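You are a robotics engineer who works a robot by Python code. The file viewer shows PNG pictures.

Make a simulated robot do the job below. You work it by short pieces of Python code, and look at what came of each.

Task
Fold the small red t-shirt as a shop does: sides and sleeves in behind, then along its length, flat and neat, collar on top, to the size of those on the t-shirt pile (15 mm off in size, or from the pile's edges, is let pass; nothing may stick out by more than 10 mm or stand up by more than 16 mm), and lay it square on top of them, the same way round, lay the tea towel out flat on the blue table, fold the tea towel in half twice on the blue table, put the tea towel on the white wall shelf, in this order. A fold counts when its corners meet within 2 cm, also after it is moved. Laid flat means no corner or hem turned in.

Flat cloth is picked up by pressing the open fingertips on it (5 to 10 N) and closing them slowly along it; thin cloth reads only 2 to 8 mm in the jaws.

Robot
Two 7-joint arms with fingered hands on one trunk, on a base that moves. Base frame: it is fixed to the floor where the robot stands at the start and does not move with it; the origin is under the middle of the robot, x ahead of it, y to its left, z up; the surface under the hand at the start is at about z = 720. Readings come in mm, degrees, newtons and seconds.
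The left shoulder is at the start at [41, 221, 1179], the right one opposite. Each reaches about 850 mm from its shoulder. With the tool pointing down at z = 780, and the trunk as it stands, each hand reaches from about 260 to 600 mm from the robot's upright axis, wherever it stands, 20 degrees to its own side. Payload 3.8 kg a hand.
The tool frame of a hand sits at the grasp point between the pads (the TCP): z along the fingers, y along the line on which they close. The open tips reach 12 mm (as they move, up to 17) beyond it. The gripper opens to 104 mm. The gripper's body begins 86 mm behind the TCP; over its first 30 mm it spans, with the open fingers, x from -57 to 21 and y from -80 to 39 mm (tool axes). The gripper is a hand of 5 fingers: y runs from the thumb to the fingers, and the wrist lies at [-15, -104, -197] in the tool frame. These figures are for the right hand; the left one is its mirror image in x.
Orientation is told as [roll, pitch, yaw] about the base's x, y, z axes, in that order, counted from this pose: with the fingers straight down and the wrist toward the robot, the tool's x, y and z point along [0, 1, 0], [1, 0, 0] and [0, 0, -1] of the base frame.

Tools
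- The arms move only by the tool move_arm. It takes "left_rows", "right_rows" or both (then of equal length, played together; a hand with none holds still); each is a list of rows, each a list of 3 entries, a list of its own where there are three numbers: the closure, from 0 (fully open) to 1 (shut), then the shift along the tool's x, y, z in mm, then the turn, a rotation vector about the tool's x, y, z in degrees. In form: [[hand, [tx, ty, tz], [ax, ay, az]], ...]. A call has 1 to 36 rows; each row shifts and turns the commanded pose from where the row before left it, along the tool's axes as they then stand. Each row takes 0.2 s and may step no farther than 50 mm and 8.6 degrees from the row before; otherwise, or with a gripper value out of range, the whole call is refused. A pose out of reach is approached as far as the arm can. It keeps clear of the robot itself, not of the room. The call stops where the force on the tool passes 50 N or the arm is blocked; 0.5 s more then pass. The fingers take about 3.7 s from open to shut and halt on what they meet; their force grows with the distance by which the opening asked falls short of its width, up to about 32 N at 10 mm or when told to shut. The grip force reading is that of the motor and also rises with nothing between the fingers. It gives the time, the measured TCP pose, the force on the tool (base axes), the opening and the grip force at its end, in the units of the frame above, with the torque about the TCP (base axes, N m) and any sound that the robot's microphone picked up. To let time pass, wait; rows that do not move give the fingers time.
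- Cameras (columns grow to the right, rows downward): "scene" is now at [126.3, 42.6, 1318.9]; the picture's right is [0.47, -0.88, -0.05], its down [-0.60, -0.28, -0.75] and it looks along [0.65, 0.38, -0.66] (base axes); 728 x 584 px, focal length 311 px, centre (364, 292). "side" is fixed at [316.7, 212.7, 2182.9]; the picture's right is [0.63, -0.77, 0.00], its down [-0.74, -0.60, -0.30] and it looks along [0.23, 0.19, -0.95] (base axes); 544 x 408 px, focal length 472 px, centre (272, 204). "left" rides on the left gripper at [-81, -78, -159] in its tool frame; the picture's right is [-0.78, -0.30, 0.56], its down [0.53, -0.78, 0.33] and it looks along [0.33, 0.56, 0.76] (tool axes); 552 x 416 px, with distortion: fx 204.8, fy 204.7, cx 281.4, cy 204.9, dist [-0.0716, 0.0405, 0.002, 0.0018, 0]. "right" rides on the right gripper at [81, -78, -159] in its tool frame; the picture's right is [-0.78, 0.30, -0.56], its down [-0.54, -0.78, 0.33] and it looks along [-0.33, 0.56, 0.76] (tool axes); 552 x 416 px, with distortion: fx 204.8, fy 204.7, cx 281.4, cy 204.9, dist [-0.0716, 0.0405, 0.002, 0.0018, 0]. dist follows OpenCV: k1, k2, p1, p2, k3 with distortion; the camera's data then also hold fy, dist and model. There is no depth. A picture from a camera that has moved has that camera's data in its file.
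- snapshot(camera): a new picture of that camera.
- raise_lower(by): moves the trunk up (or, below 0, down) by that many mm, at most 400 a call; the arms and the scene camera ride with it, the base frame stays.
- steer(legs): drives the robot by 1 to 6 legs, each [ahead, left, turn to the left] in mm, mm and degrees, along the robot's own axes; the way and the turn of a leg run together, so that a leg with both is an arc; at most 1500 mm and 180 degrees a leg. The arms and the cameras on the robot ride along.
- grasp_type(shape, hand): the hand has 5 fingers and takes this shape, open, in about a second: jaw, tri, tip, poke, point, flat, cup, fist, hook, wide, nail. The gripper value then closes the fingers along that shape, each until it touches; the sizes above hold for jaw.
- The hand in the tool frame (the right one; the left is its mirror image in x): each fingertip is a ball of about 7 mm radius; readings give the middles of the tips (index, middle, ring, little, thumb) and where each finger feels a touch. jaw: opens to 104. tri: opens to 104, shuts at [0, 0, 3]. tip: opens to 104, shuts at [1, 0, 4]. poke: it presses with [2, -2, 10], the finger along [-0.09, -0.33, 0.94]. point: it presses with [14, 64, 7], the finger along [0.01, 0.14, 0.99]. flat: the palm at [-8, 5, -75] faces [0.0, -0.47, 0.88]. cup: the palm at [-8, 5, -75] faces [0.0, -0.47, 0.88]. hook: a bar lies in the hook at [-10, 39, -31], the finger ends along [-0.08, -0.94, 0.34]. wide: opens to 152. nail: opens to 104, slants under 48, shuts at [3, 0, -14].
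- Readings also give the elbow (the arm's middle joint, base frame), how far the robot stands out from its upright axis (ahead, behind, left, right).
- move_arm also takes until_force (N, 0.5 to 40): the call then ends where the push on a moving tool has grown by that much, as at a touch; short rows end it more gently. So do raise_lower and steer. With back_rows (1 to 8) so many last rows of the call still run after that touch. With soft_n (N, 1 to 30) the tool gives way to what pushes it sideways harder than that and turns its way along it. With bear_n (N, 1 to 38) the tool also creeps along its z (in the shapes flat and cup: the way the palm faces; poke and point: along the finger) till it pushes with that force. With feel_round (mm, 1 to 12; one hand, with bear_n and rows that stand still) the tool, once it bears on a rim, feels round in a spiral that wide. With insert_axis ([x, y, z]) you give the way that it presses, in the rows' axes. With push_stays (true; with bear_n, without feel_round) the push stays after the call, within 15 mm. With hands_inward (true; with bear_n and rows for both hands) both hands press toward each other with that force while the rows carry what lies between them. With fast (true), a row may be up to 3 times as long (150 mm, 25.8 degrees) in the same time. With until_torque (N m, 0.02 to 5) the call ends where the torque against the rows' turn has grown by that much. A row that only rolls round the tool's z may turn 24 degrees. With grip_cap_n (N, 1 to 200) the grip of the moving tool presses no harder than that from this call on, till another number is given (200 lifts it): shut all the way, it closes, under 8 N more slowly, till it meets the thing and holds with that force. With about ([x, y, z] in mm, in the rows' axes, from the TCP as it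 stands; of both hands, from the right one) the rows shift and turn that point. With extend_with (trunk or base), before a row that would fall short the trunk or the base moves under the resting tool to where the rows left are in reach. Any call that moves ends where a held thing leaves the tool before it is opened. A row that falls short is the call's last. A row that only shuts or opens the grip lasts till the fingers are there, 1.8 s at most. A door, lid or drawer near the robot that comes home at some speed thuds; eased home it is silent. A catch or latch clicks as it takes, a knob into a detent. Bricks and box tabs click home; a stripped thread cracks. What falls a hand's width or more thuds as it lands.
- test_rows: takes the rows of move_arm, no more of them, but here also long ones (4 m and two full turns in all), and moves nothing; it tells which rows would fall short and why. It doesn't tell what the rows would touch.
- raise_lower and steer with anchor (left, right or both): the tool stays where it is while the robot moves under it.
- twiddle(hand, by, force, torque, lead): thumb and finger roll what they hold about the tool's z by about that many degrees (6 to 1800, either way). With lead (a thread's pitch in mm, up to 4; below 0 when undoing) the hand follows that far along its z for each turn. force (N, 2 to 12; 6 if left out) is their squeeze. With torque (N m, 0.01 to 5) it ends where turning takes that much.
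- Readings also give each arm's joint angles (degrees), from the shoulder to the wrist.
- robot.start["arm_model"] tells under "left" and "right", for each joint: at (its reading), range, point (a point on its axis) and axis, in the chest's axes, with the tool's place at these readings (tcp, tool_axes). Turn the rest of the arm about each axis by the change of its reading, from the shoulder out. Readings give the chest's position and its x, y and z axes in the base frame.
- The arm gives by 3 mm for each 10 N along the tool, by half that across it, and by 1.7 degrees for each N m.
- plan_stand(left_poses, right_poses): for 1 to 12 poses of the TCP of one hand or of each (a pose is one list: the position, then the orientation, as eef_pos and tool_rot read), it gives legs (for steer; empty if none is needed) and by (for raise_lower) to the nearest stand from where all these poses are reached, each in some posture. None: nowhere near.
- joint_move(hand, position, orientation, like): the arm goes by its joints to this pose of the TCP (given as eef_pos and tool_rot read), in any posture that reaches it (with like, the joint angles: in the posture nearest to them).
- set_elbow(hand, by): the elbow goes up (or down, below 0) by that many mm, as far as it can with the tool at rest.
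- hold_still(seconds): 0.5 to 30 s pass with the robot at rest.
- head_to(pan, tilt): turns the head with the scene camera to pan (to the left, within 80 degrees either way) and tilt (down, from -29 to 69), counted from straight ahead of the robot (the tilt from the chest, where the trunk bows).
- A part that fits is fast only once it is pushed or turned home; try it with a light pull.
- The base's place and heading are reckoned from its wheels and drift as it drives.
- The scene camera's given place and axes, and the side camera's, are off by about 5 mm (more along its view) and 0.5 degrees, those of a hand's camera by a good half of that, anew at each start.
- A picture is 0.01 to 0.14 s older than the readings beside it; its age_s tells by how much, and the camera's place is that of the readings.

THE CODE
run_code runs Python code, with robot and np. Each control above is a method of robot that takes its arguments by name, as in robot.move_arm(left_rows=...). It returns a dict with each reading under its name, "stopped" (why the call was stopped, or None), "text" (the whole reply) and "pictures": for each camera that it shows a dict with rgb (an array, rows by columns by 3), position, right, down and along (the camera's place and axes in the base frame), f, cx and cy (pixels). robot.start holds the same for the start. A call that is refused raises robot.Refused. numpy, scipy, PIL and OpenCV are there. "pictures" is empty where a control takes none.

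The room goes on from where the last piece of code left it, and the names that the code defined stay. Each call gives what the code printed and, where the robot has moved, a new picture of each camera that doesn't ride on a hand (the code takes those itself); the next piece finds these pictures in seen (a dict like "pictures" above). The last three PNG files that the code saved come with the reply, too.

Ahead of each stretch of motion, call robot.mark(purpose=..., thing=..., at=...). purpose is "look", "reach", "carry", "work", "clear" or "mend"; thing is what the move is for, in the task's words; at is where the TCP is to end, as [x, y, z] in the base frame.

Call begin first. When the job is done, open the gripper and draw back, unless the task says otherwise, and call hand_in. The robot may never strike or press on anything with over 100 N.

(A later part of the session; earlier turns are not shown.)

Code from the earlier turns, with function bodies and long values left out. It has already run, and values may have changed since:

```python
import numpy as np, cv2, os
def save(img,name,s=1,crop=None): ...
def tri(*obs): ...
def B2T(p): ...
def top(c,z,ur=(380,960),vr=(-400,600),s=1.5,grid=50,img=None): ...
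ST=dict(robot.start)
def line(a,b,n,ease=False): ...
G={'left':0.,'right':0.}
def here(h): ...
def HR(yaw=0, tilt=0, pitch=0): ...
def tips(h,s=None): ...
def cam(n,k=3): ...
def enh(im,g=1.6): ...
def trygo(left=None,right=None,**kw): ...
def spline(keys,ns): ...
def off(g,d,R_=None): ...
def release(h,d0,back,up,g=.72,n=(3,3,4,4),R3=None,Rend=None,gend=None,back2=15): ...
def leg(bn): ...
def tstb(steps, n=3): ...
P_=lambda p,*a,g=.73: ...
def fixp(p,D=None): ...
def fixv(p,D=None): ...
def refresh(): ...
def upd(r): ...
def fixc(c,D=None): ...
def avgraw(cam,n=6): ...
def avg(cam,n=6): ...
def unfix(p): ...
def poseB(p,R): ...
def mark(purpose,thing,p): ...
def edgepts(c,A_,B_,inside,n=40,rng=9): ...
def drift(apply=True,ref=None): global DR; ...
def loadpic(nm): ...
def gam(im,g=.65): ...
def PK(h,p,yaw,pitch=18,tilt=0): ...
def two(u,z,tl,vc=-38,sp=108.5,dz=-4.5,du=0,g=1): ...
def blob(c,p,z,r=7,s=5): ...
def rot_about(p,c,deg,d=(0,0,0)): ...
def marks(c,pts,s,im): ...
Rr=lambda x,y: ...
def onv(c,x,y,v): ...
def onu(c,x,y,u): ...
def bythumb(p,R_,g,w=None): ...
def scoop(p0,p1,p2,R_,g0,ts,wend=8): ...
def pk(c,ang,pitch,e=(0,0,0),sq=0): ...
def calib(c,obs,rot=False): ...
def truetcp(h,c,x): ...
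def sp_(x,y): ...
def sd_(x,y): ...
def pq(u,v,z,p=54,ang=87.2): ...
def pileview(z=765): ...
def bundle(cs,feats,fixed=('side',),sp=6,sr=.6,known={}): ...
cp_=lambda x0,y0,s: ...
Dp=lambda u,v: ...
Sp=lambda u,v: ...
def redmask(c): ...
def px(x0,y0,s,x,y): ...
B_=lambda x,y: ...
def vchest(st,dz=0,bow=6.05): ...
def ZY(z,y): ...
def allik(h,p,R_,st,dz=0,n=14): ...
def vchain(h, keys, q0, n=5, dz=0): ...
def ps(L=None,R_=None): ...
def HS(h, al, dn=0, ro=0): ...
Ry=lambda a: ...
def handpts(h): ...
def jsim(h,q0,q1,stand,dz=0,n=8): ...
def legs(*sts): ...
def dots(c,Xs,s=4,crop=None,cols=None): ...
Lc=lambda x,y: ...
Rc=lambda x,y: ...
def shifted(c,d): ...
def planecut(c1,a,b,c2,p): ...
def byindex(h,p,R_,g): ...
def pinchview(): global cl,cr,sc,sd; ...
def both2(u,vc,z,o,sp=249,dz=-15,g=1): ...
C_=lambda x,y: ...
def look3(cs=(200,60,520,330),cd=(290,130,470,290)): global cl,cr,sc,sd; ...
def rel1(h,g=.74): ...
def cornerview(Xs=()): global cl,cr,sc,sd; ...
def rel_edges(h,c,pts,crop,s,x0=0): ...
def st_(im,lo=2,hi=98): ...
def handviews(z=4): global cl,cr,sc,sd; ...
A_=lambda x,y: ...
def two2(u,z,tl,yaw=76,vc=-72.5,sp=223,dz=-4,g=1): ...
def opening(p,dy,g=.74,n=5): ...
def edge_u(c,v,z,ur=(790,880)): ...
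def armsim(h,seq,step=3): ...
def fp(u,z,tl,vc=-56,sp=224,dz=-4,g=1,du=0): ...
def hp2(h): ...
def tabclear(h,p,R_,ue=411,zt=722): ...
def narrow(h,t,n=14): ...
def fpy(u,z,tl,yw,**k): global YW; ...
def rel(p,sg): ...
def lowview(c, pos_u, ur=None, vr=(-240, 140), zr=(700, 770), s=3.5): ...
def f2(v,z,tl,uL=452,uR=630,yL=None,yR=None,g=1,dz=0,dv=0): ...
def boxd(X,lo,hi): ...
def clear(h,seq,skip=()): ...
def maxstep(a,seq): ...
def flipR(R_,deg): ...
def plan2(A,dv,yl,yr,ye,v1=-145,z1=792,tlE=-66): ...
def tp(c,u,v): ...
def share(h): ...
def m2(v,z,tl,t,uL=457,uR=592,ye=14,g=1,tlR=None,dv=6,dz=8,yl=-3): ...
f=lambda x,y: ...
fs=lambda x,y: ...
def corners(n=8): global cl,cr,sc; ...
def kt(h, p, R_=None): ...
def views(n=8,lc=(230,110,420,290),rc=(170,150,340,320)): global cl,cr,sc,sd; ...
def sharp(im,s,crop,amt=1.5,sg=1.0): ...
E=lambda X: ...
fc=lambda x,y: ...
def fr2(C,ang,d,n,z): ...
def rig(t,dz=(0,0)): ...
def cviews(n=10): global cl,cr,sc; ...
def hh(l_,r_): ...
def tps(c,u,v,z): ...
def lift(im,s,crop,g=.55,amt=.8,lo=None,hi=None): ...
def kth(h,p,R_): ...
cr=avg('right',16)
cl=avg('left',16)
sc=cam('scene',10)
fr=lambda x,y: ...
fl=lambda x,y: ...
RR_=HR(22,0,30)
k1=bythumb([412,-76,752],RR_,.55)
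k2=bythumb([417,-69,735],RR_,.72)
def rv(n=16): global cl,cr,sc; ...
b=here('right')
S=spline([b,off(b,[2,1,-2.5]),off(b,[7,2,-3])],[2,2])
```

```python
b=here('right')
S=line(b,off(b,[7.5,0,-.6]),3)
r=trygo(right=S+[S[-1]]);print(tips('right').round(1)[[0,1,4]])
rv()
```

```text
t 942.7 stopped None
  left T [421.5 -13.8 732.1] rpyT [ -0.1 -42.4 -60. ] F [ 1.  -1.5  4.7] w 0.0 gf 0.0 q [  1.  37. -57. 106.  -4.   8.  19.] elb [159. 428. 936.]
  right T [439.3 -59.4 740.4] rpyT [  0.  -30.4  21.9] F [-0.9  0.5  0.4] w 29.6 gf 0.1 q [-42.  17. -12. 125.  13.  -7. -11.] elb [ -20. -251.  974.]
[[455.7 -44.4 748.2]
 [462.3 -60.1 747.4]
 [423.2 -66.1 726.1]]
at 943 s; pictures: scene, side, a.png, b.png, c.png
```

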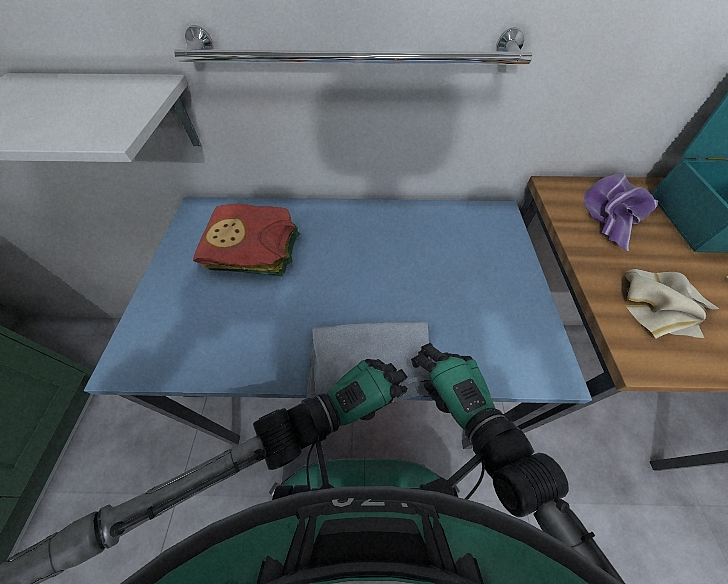

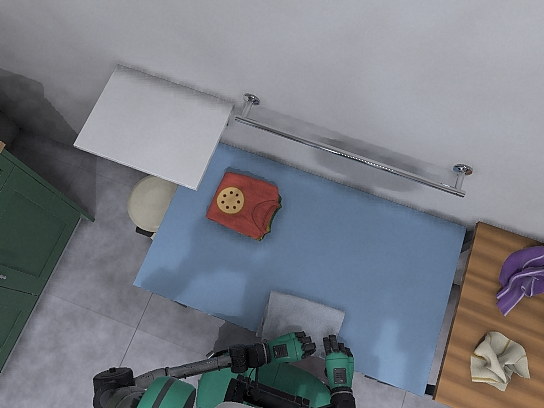

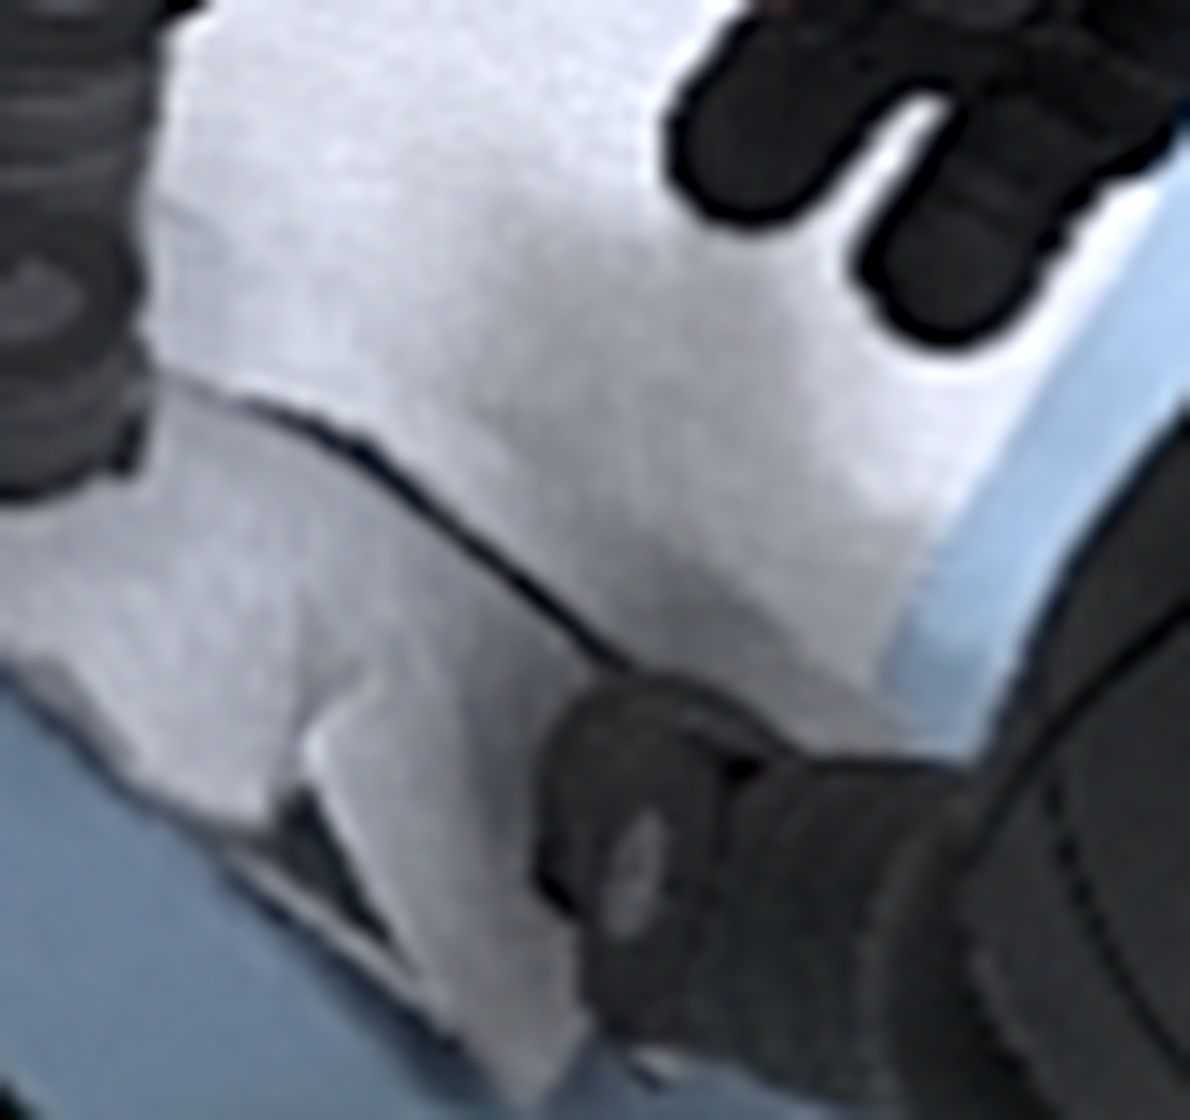

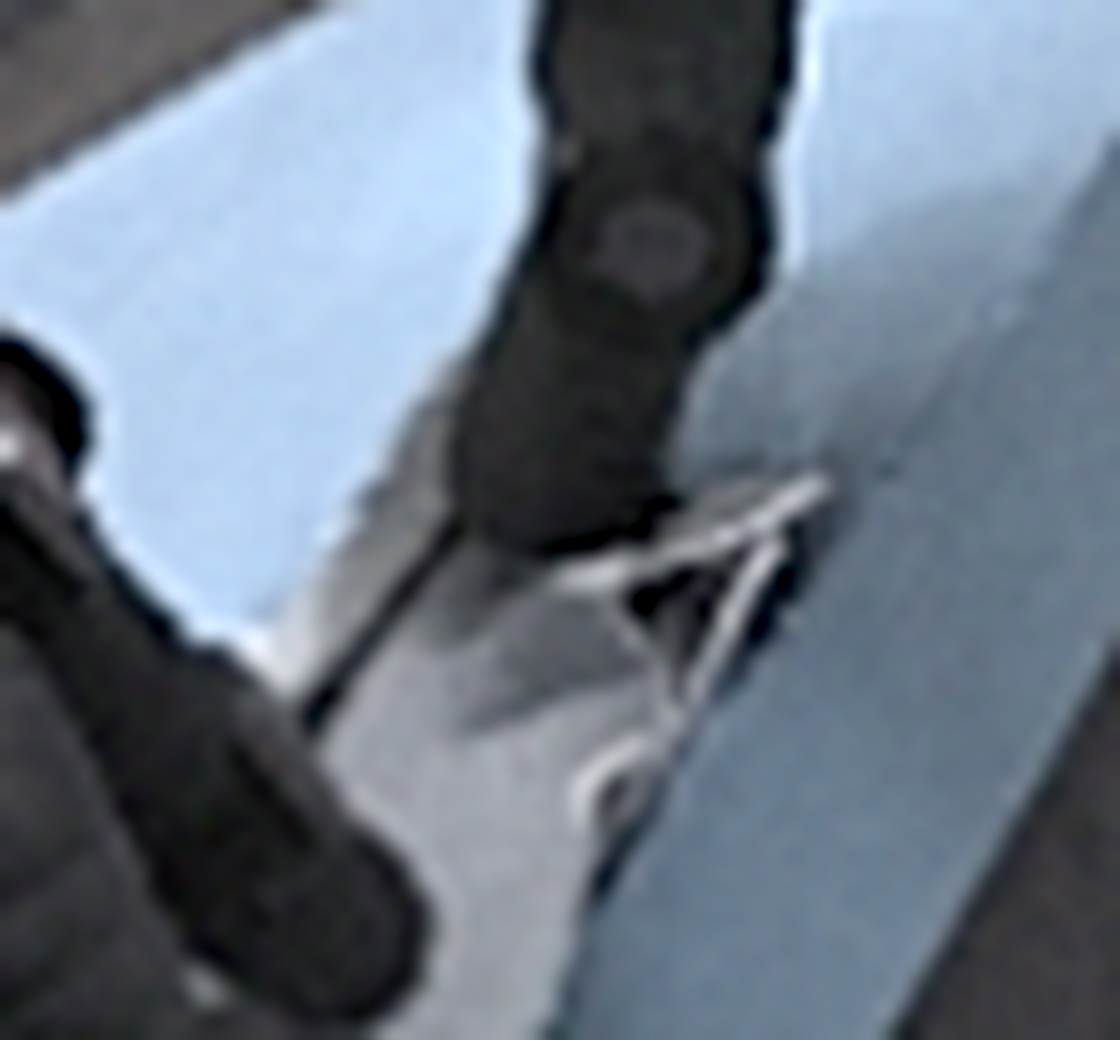

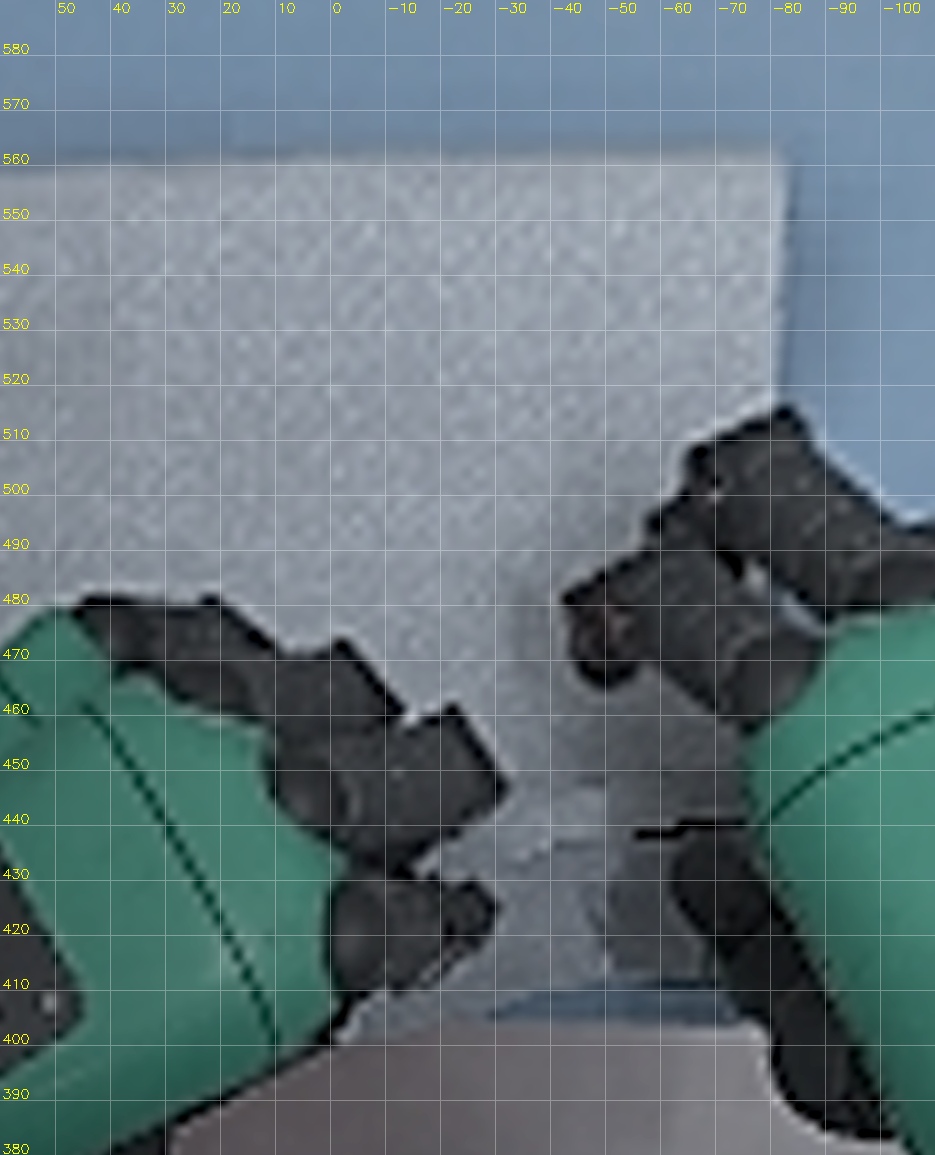

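```python
fl=lambda x,y:(cl,*px(265,180,16,x,y));fr=lambda x,y:(cr,*px(220,210,14,x,y))
X,e=tri(tps(sc,430,-70.5,726),fl(560,455));print('thumb',B2T(X).round(1),e)
for p in [(320,700),(380,615),(430,545),(452,505)]:
    best=[]
    for v in np.arange(-75,-20,1.):
        u=np.interp(v,[-70,-62,-53,-40,-30,-20],[441,440.5,439,436.5,433.5,431]);X,e=tri(tps(sc,u,v,726),fl(*p));best.append((abs(e[0]-2.4),v,B2T(X).round(1),e))
    print(p,min(best,key=lambda t:t[0])[1:])
save(lift(cl['rgb'],28,(278,192,322,232),.7,.8),'b.png');save(lift(cr['rgb'],22,(240,232,295,280),.7,.8),'a.png')
save(lift(top(sc,726,(395,470),(-100,-10),12,10),1,(0,0,1080,900),.7,0),'c.png')
```

```text
thumb [427.4 -66.2 739.3] [2.2, 2.2]
(320, 700) (np.float64(-47.0), array([435.3, -42.9, 738.8]), [2.5, 2.5])
(380, 615) (np.float64(-57.0), array([437.1, -52.8, 738.7]), [2.4, 2.4])
(430, 545) (np.float64(-66.0), array([438.3, -61.6, 738.7]), [2.5, 2.5])
(452, 505) (np.float64(-70.0), array([438.3, -65.4, 739.3]), [2.4, 2.4])
at 943 s; pictures: b.png, a.png, c.png
```

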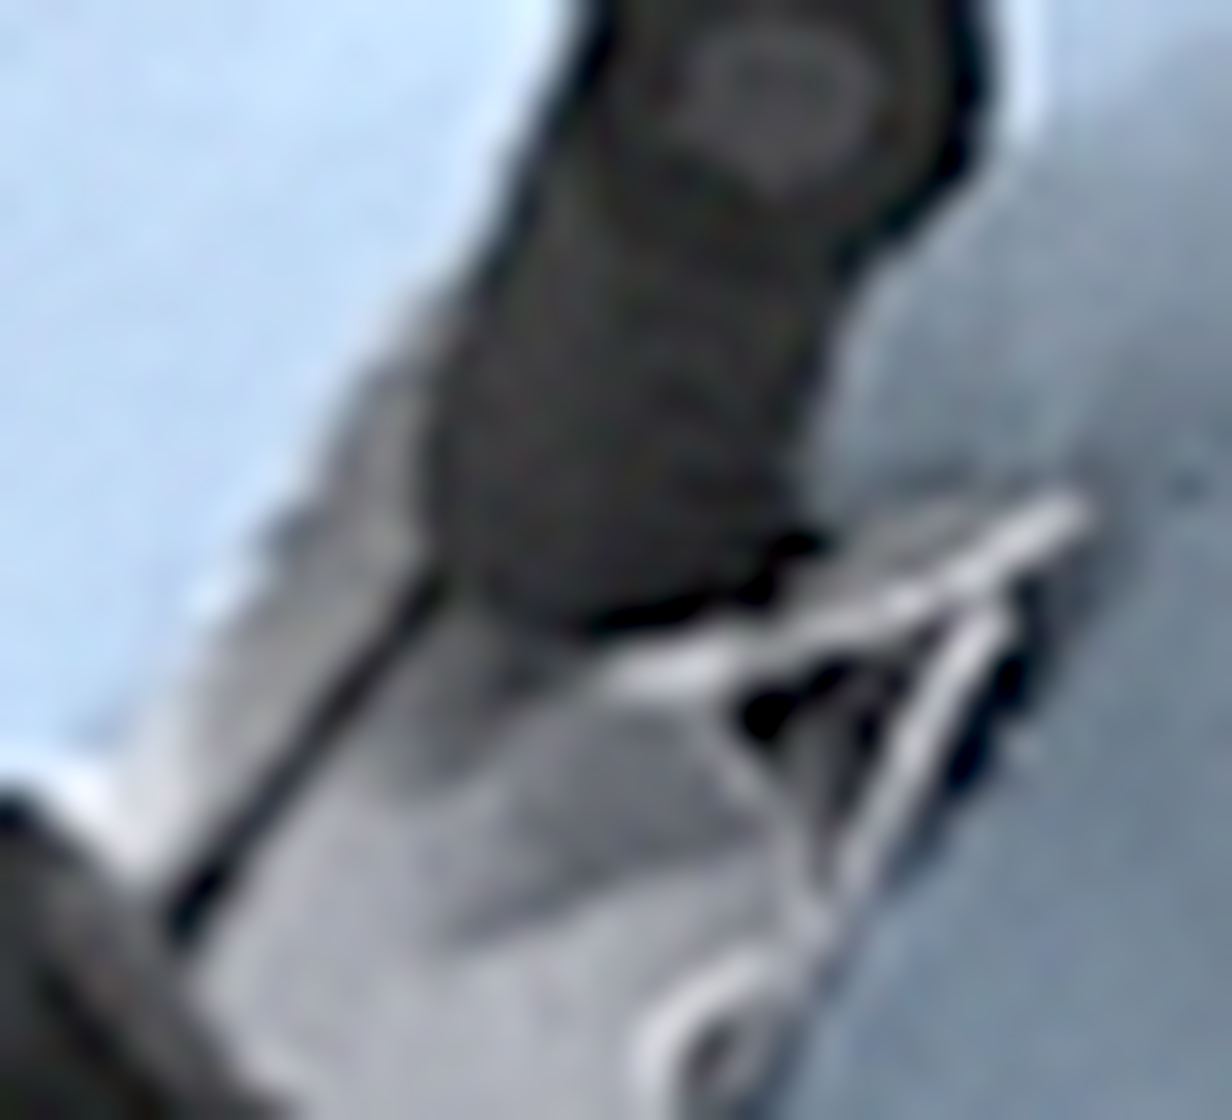

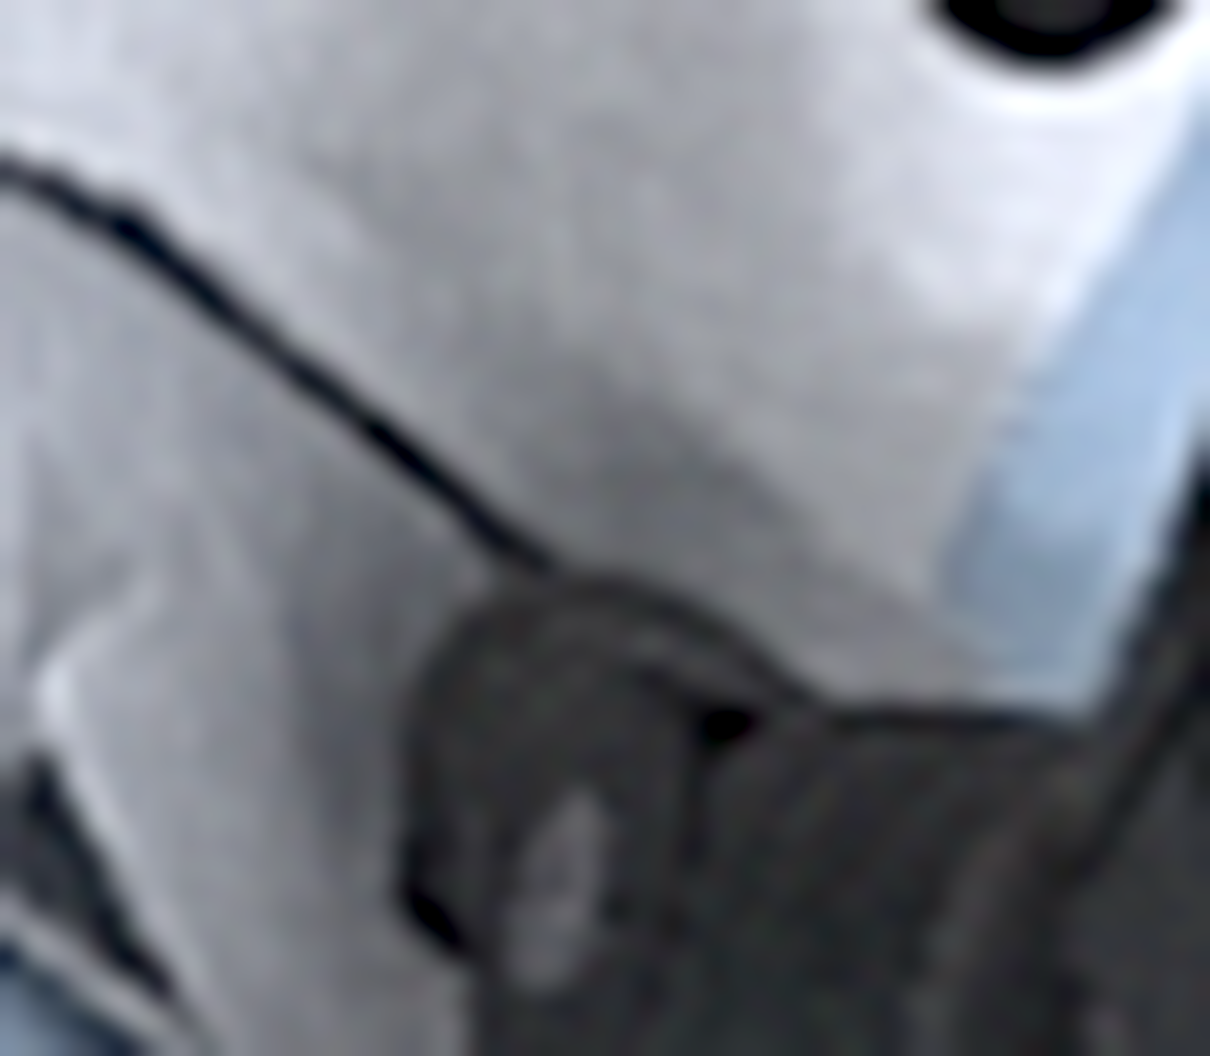

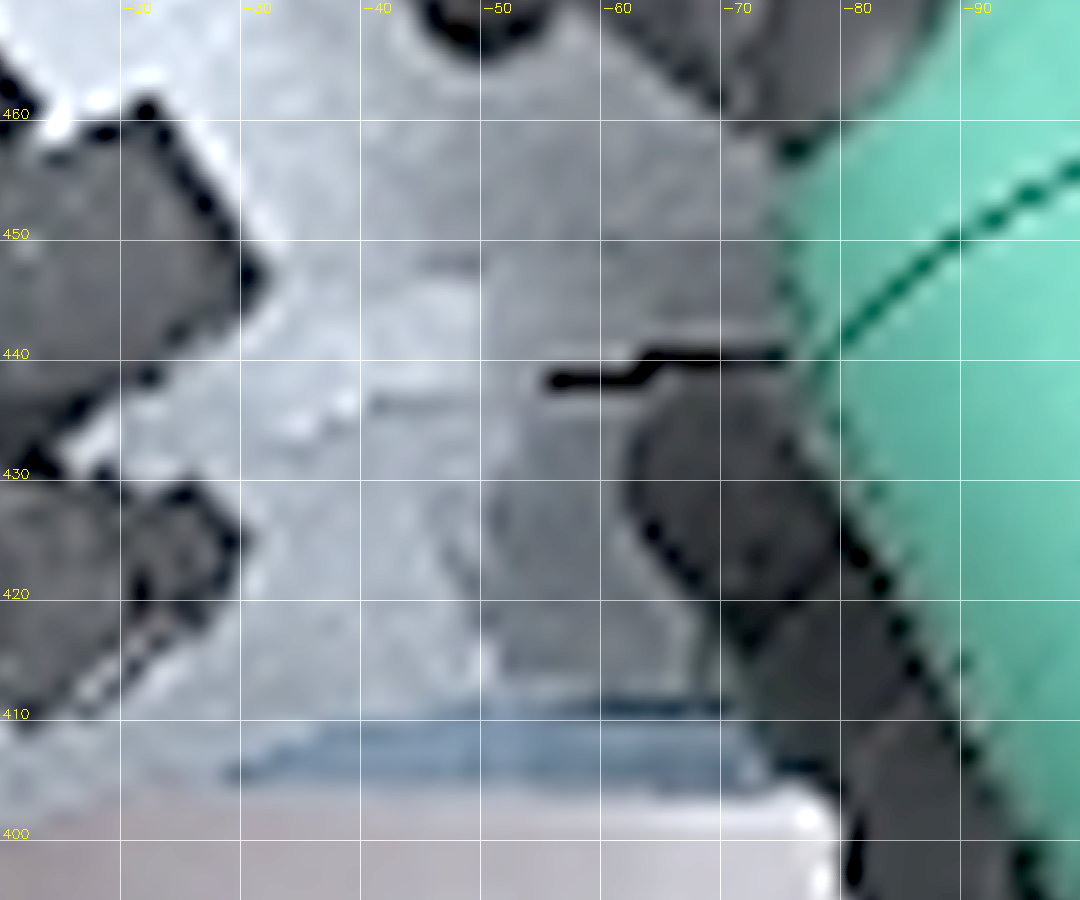

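```python
b=here('right');th=tips('right')[4]
def bth(p,R_,g):
    # pose by told thumb centre, offset calibrated at the present opening
    a=here('right');t=a[1].T@(tips('right')[4]-a[0]);t=t+np.array([0,52*(g-G['right']),0])
    return (np.array(p,float)-R_@t,R_,g)
S=[bth(th+np.array([-2,0,0])*min(1,3*t),HR(22-8*t,0,30.4-25*t),round(.72+.06*t,3)) for t in np.arange(1,8)/7]
print(maxstep(b,S))
r=trygo(right=S+[S[-1]]*2);print(tips('right').round(1)[[0,1,4]])
def rv(n=16):
    global cl,cr,sc
    cr=avg('right',n);cl=avg('left',n);sc=cam('scene',n)
    save(lift(cr['rgb'],14,(220,205,305,285),.7,.7),'a.png');save(lift(cl['rgb'],18,(260,180,325,242),.7,.7),'b.png')
    save(lift(top(sc,726,(385,570),(-110,10),6,10),1,(0,0,720,1110),.7,0),'c.png')
rv()
```

```text
(np.float64(1.4), np.float64(3.7))
t 944.6 stopped None
  left T [421.5 -13.7 732.1] rpyT [ -0.1 -42.4 -60. ] F [ 1.3 -1.8  5.1] w 0.0 gf 0.0 q [  1.  37. -57. 106.  -4.   8.  19.] elb [159. 428. 935.]
  right T [439.5 -61.  731.5] rpyT [ 0.  -5.1 13.8] F [-0.5  0.5  0.6] w 24.6 gf 0.2 q [-34.   3. -14. 131.  -6. -50.  -2.] elb [   6. -179.  939.]
[[454.9 -47.5 729.3]
 [459.  -65.7 729. ]
 [420.  -65.7 726.4]]
at 945 s; pictures: scene, side, a.png, b.png, c.png
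```

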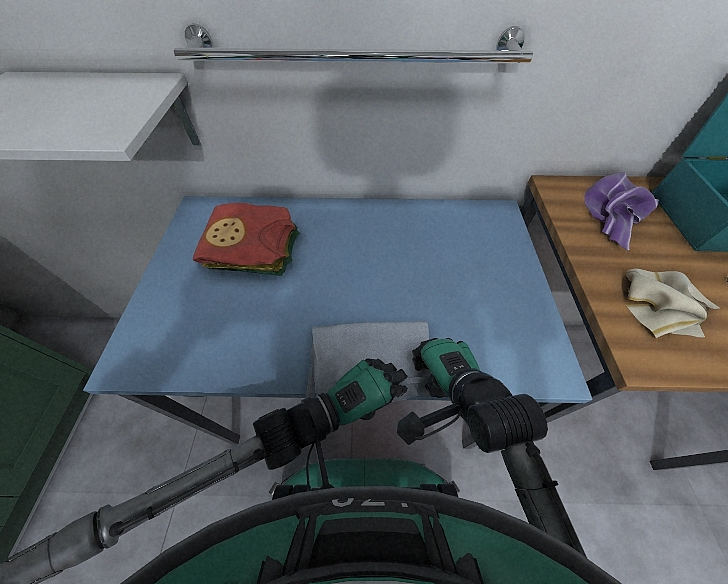

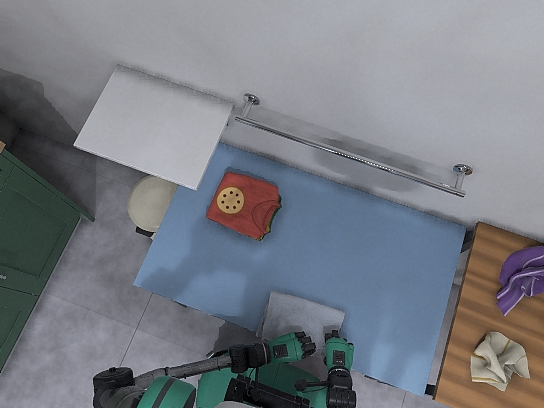

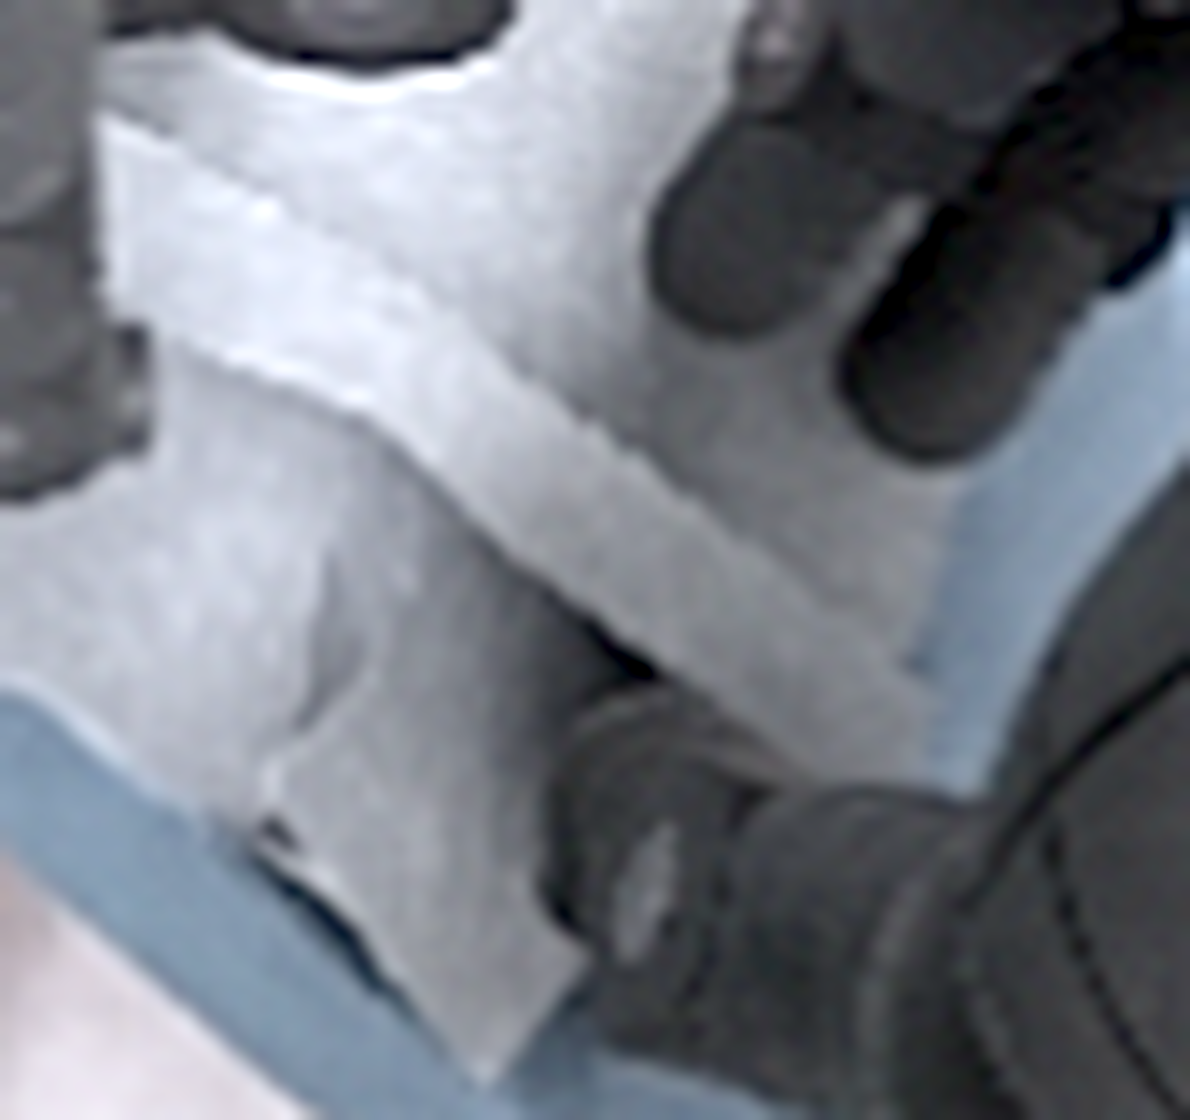

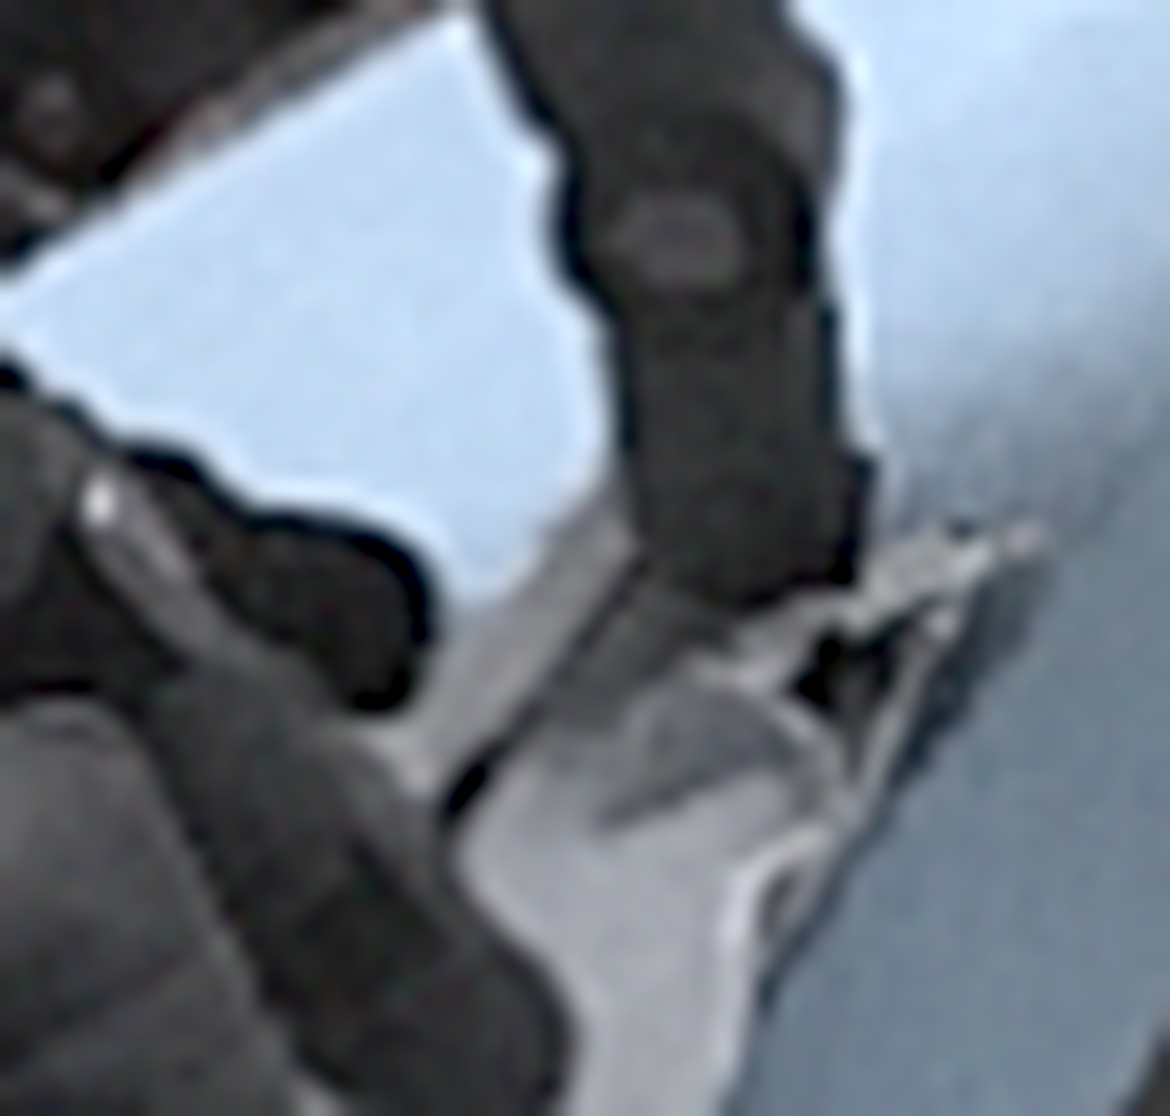

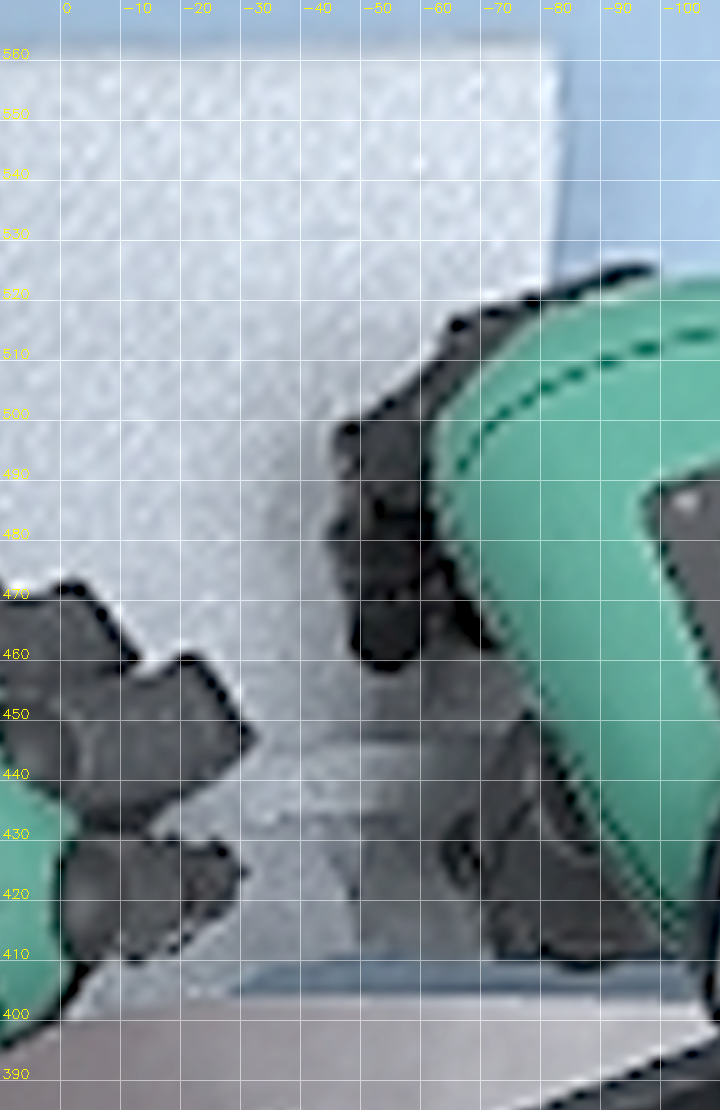

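```python
th=tips('right')[4]
S=[bth(th+np.array([0,0,-2.2])*t,HR(14,0,5.2-3.7*t),.78) for t in np.arange(1,4)/3]
r=trygo(right=S+[S[-1]]*2);print(tips('right').round(1)[[0,1,4]],ST.get('right_touch'))
print([l for l in r['text'].split('\n') if 'touch' in l.lower()])
rv()
```

```text
t 945.7 stopped None
  left T [421.6 -13.9 732.2] rpyT [ -0.1 -42.4 -60. ] F [ 0.8 -1.7  5. ] w 0.0 gf 0.1 q [  1.  37. -57. 106.  -4.   8.  19.] elb [160. 427. 935.]
  right T [439.8 -61.4 727.9] rpyT [-0.2 -1.5 14.2] F [-0.7  0.2  0.9] w 24.6 gf 0.1 q [-29.   8. -16. 130.  -6. -56.   5.] elb [  25. -207.  930.]
[[455.  -47.7 724.5]
 [459.2 -66.  724.3]
 [420.1 -66.3 724.1]] None
[]
at 946 s; pictures: scene, side, a.png, b.png, c.png
```

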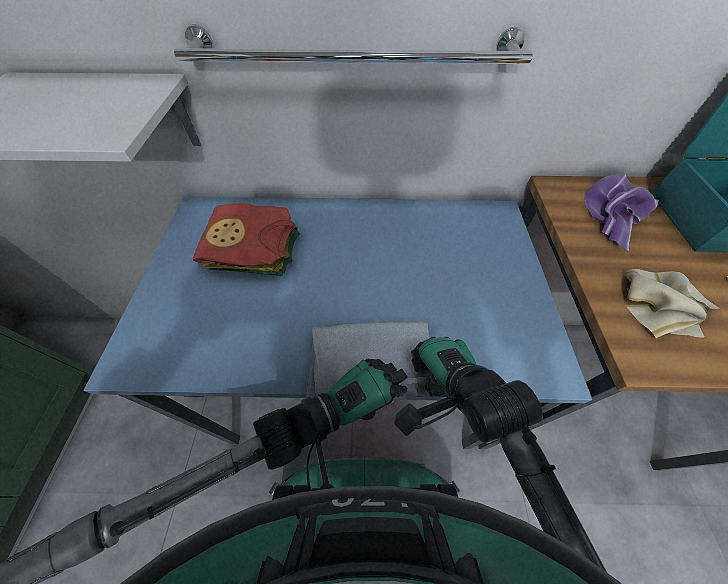

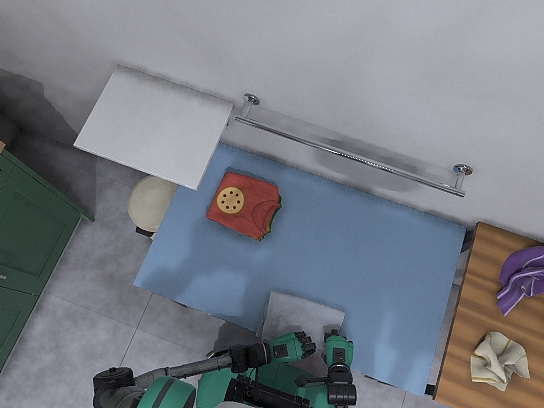

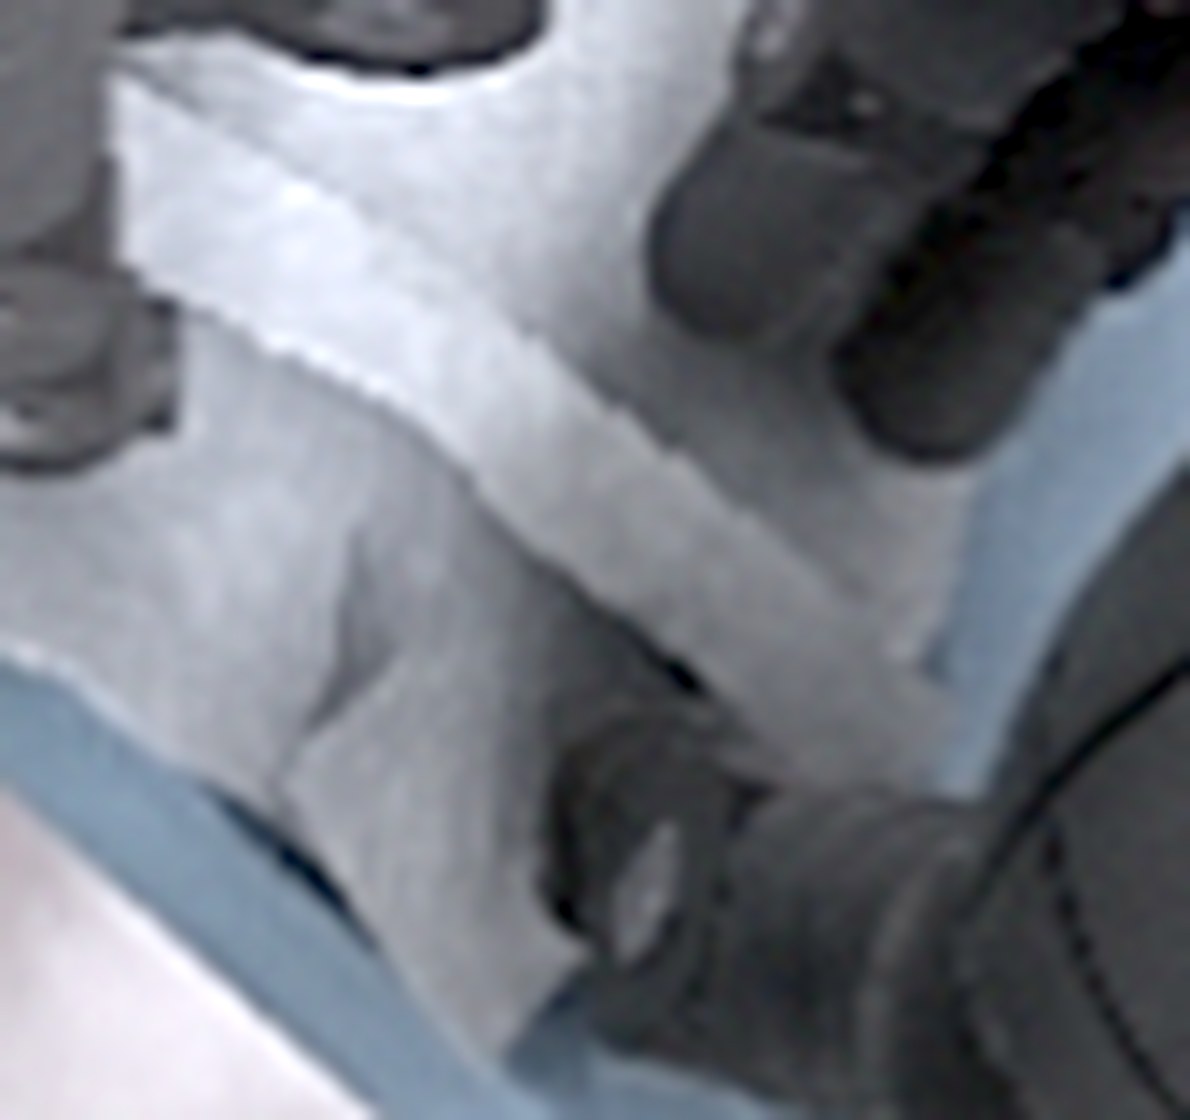

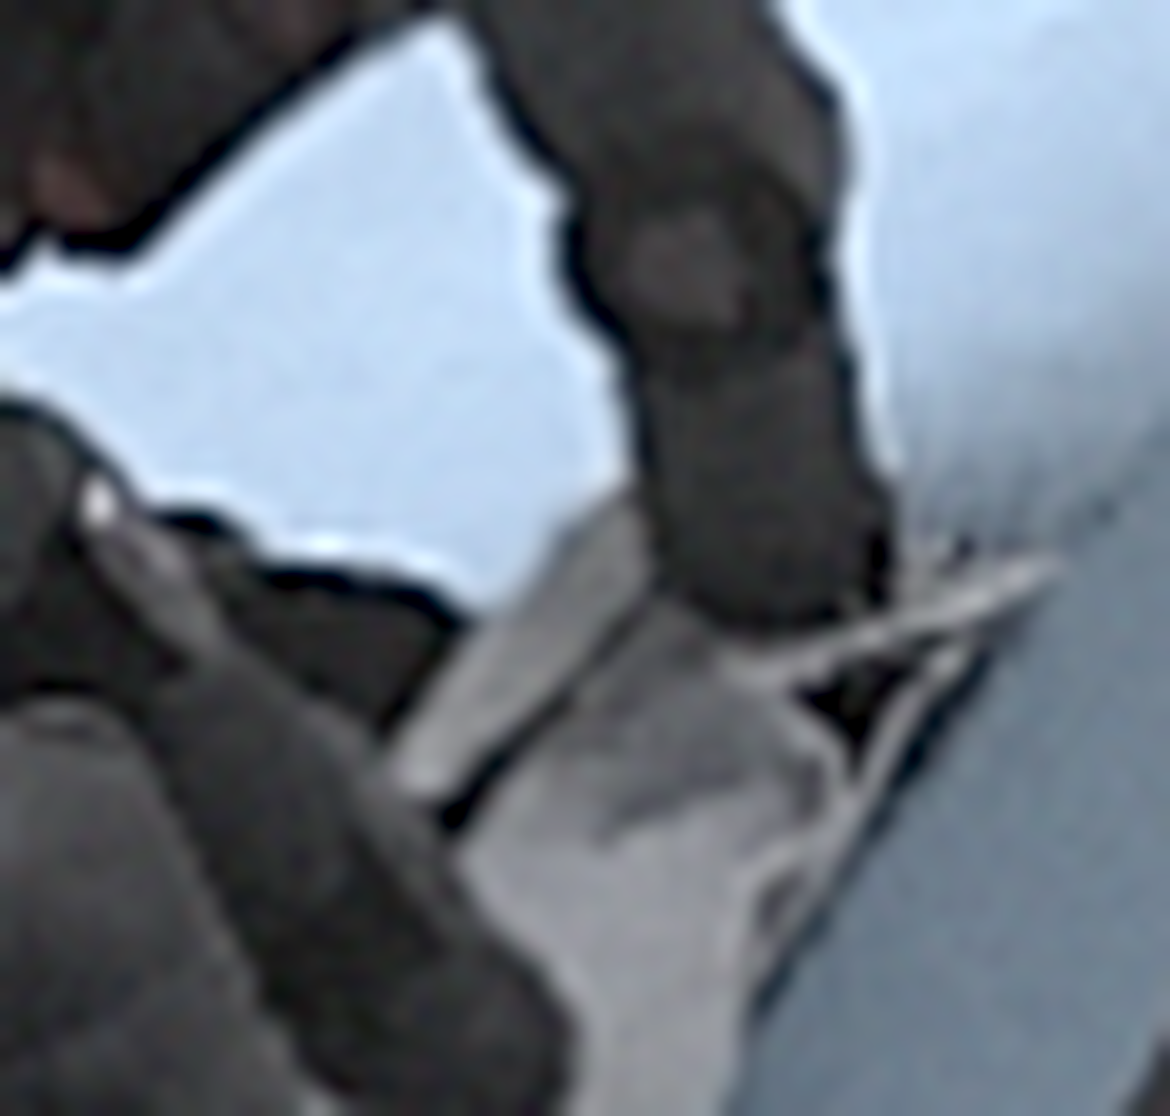

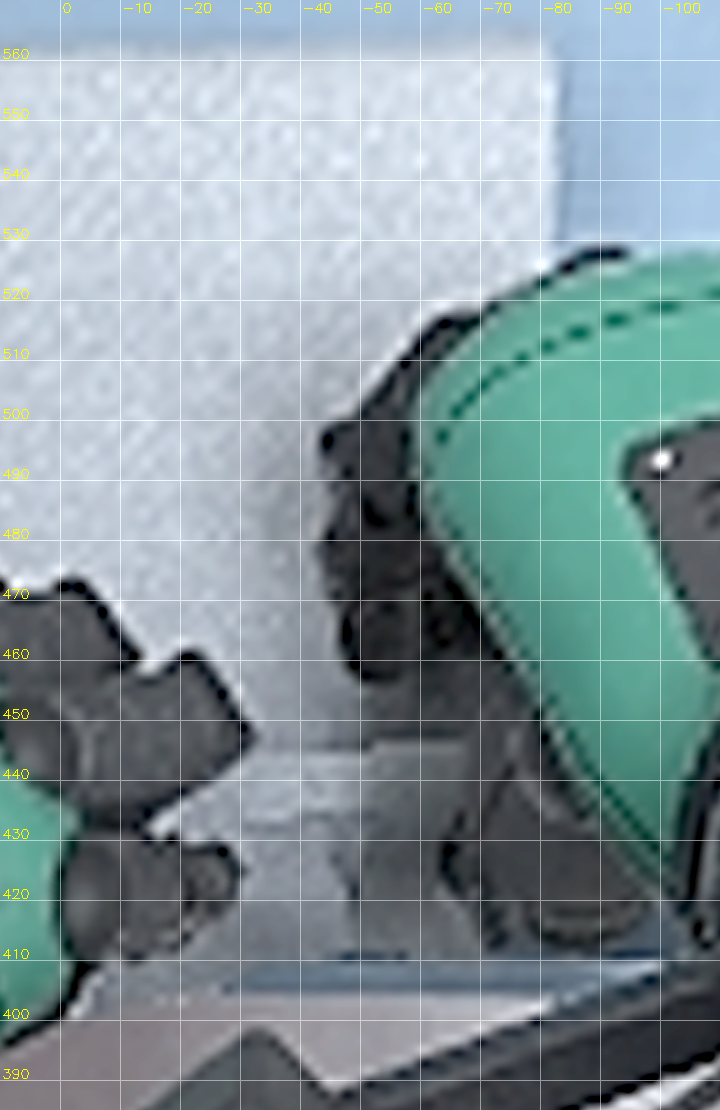

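```python
th=tips('right')[4]
S=[bth(th+np.array([np.interp(t,[0,.15,1],[0,3,11]),0,np.interp(t,[0,.15,1],[0,.3,5])]),HR(14+10*t,0,1.5+43.5*max(0,(t-.05)/.95)),.78) for t in np.arange(1,11)/10]
print(maxstep(here('right'),S))
r=trygo(right=S+[S[-1]]);print(tips('right').round(1)[[0,1,4]])
rv()
```

```text
(np.float64(2.2), np.float64(4.7))
t 948.3 stopped None
  left T [421.5 -13.8 732.1] rpyT [ -0.1 -42.3 -60. ] F [ 0.7 -0.9  5.1] w 0.0 gf 0.1 q [  1.  37. -57. 106.  -4.   8.  19.] elb [160. 427. 935.]
  right T [441.7 -61.5 746. ] rpyT [  0.1 -45.1  24.1] F [-0.3  0.2  0.3] w 24.6 gf 0.1 q [-41.  20. -12. 116.  -4.  17.   8.] elb [ -13. -266.  974.]
[[451.9 -46.6 756.1]
 [459.5 -63.7 755.6]
 [430.7 -66.4 729.2]]
at 948 s; pictures: scene, side, a.png, b.png, c.png
```

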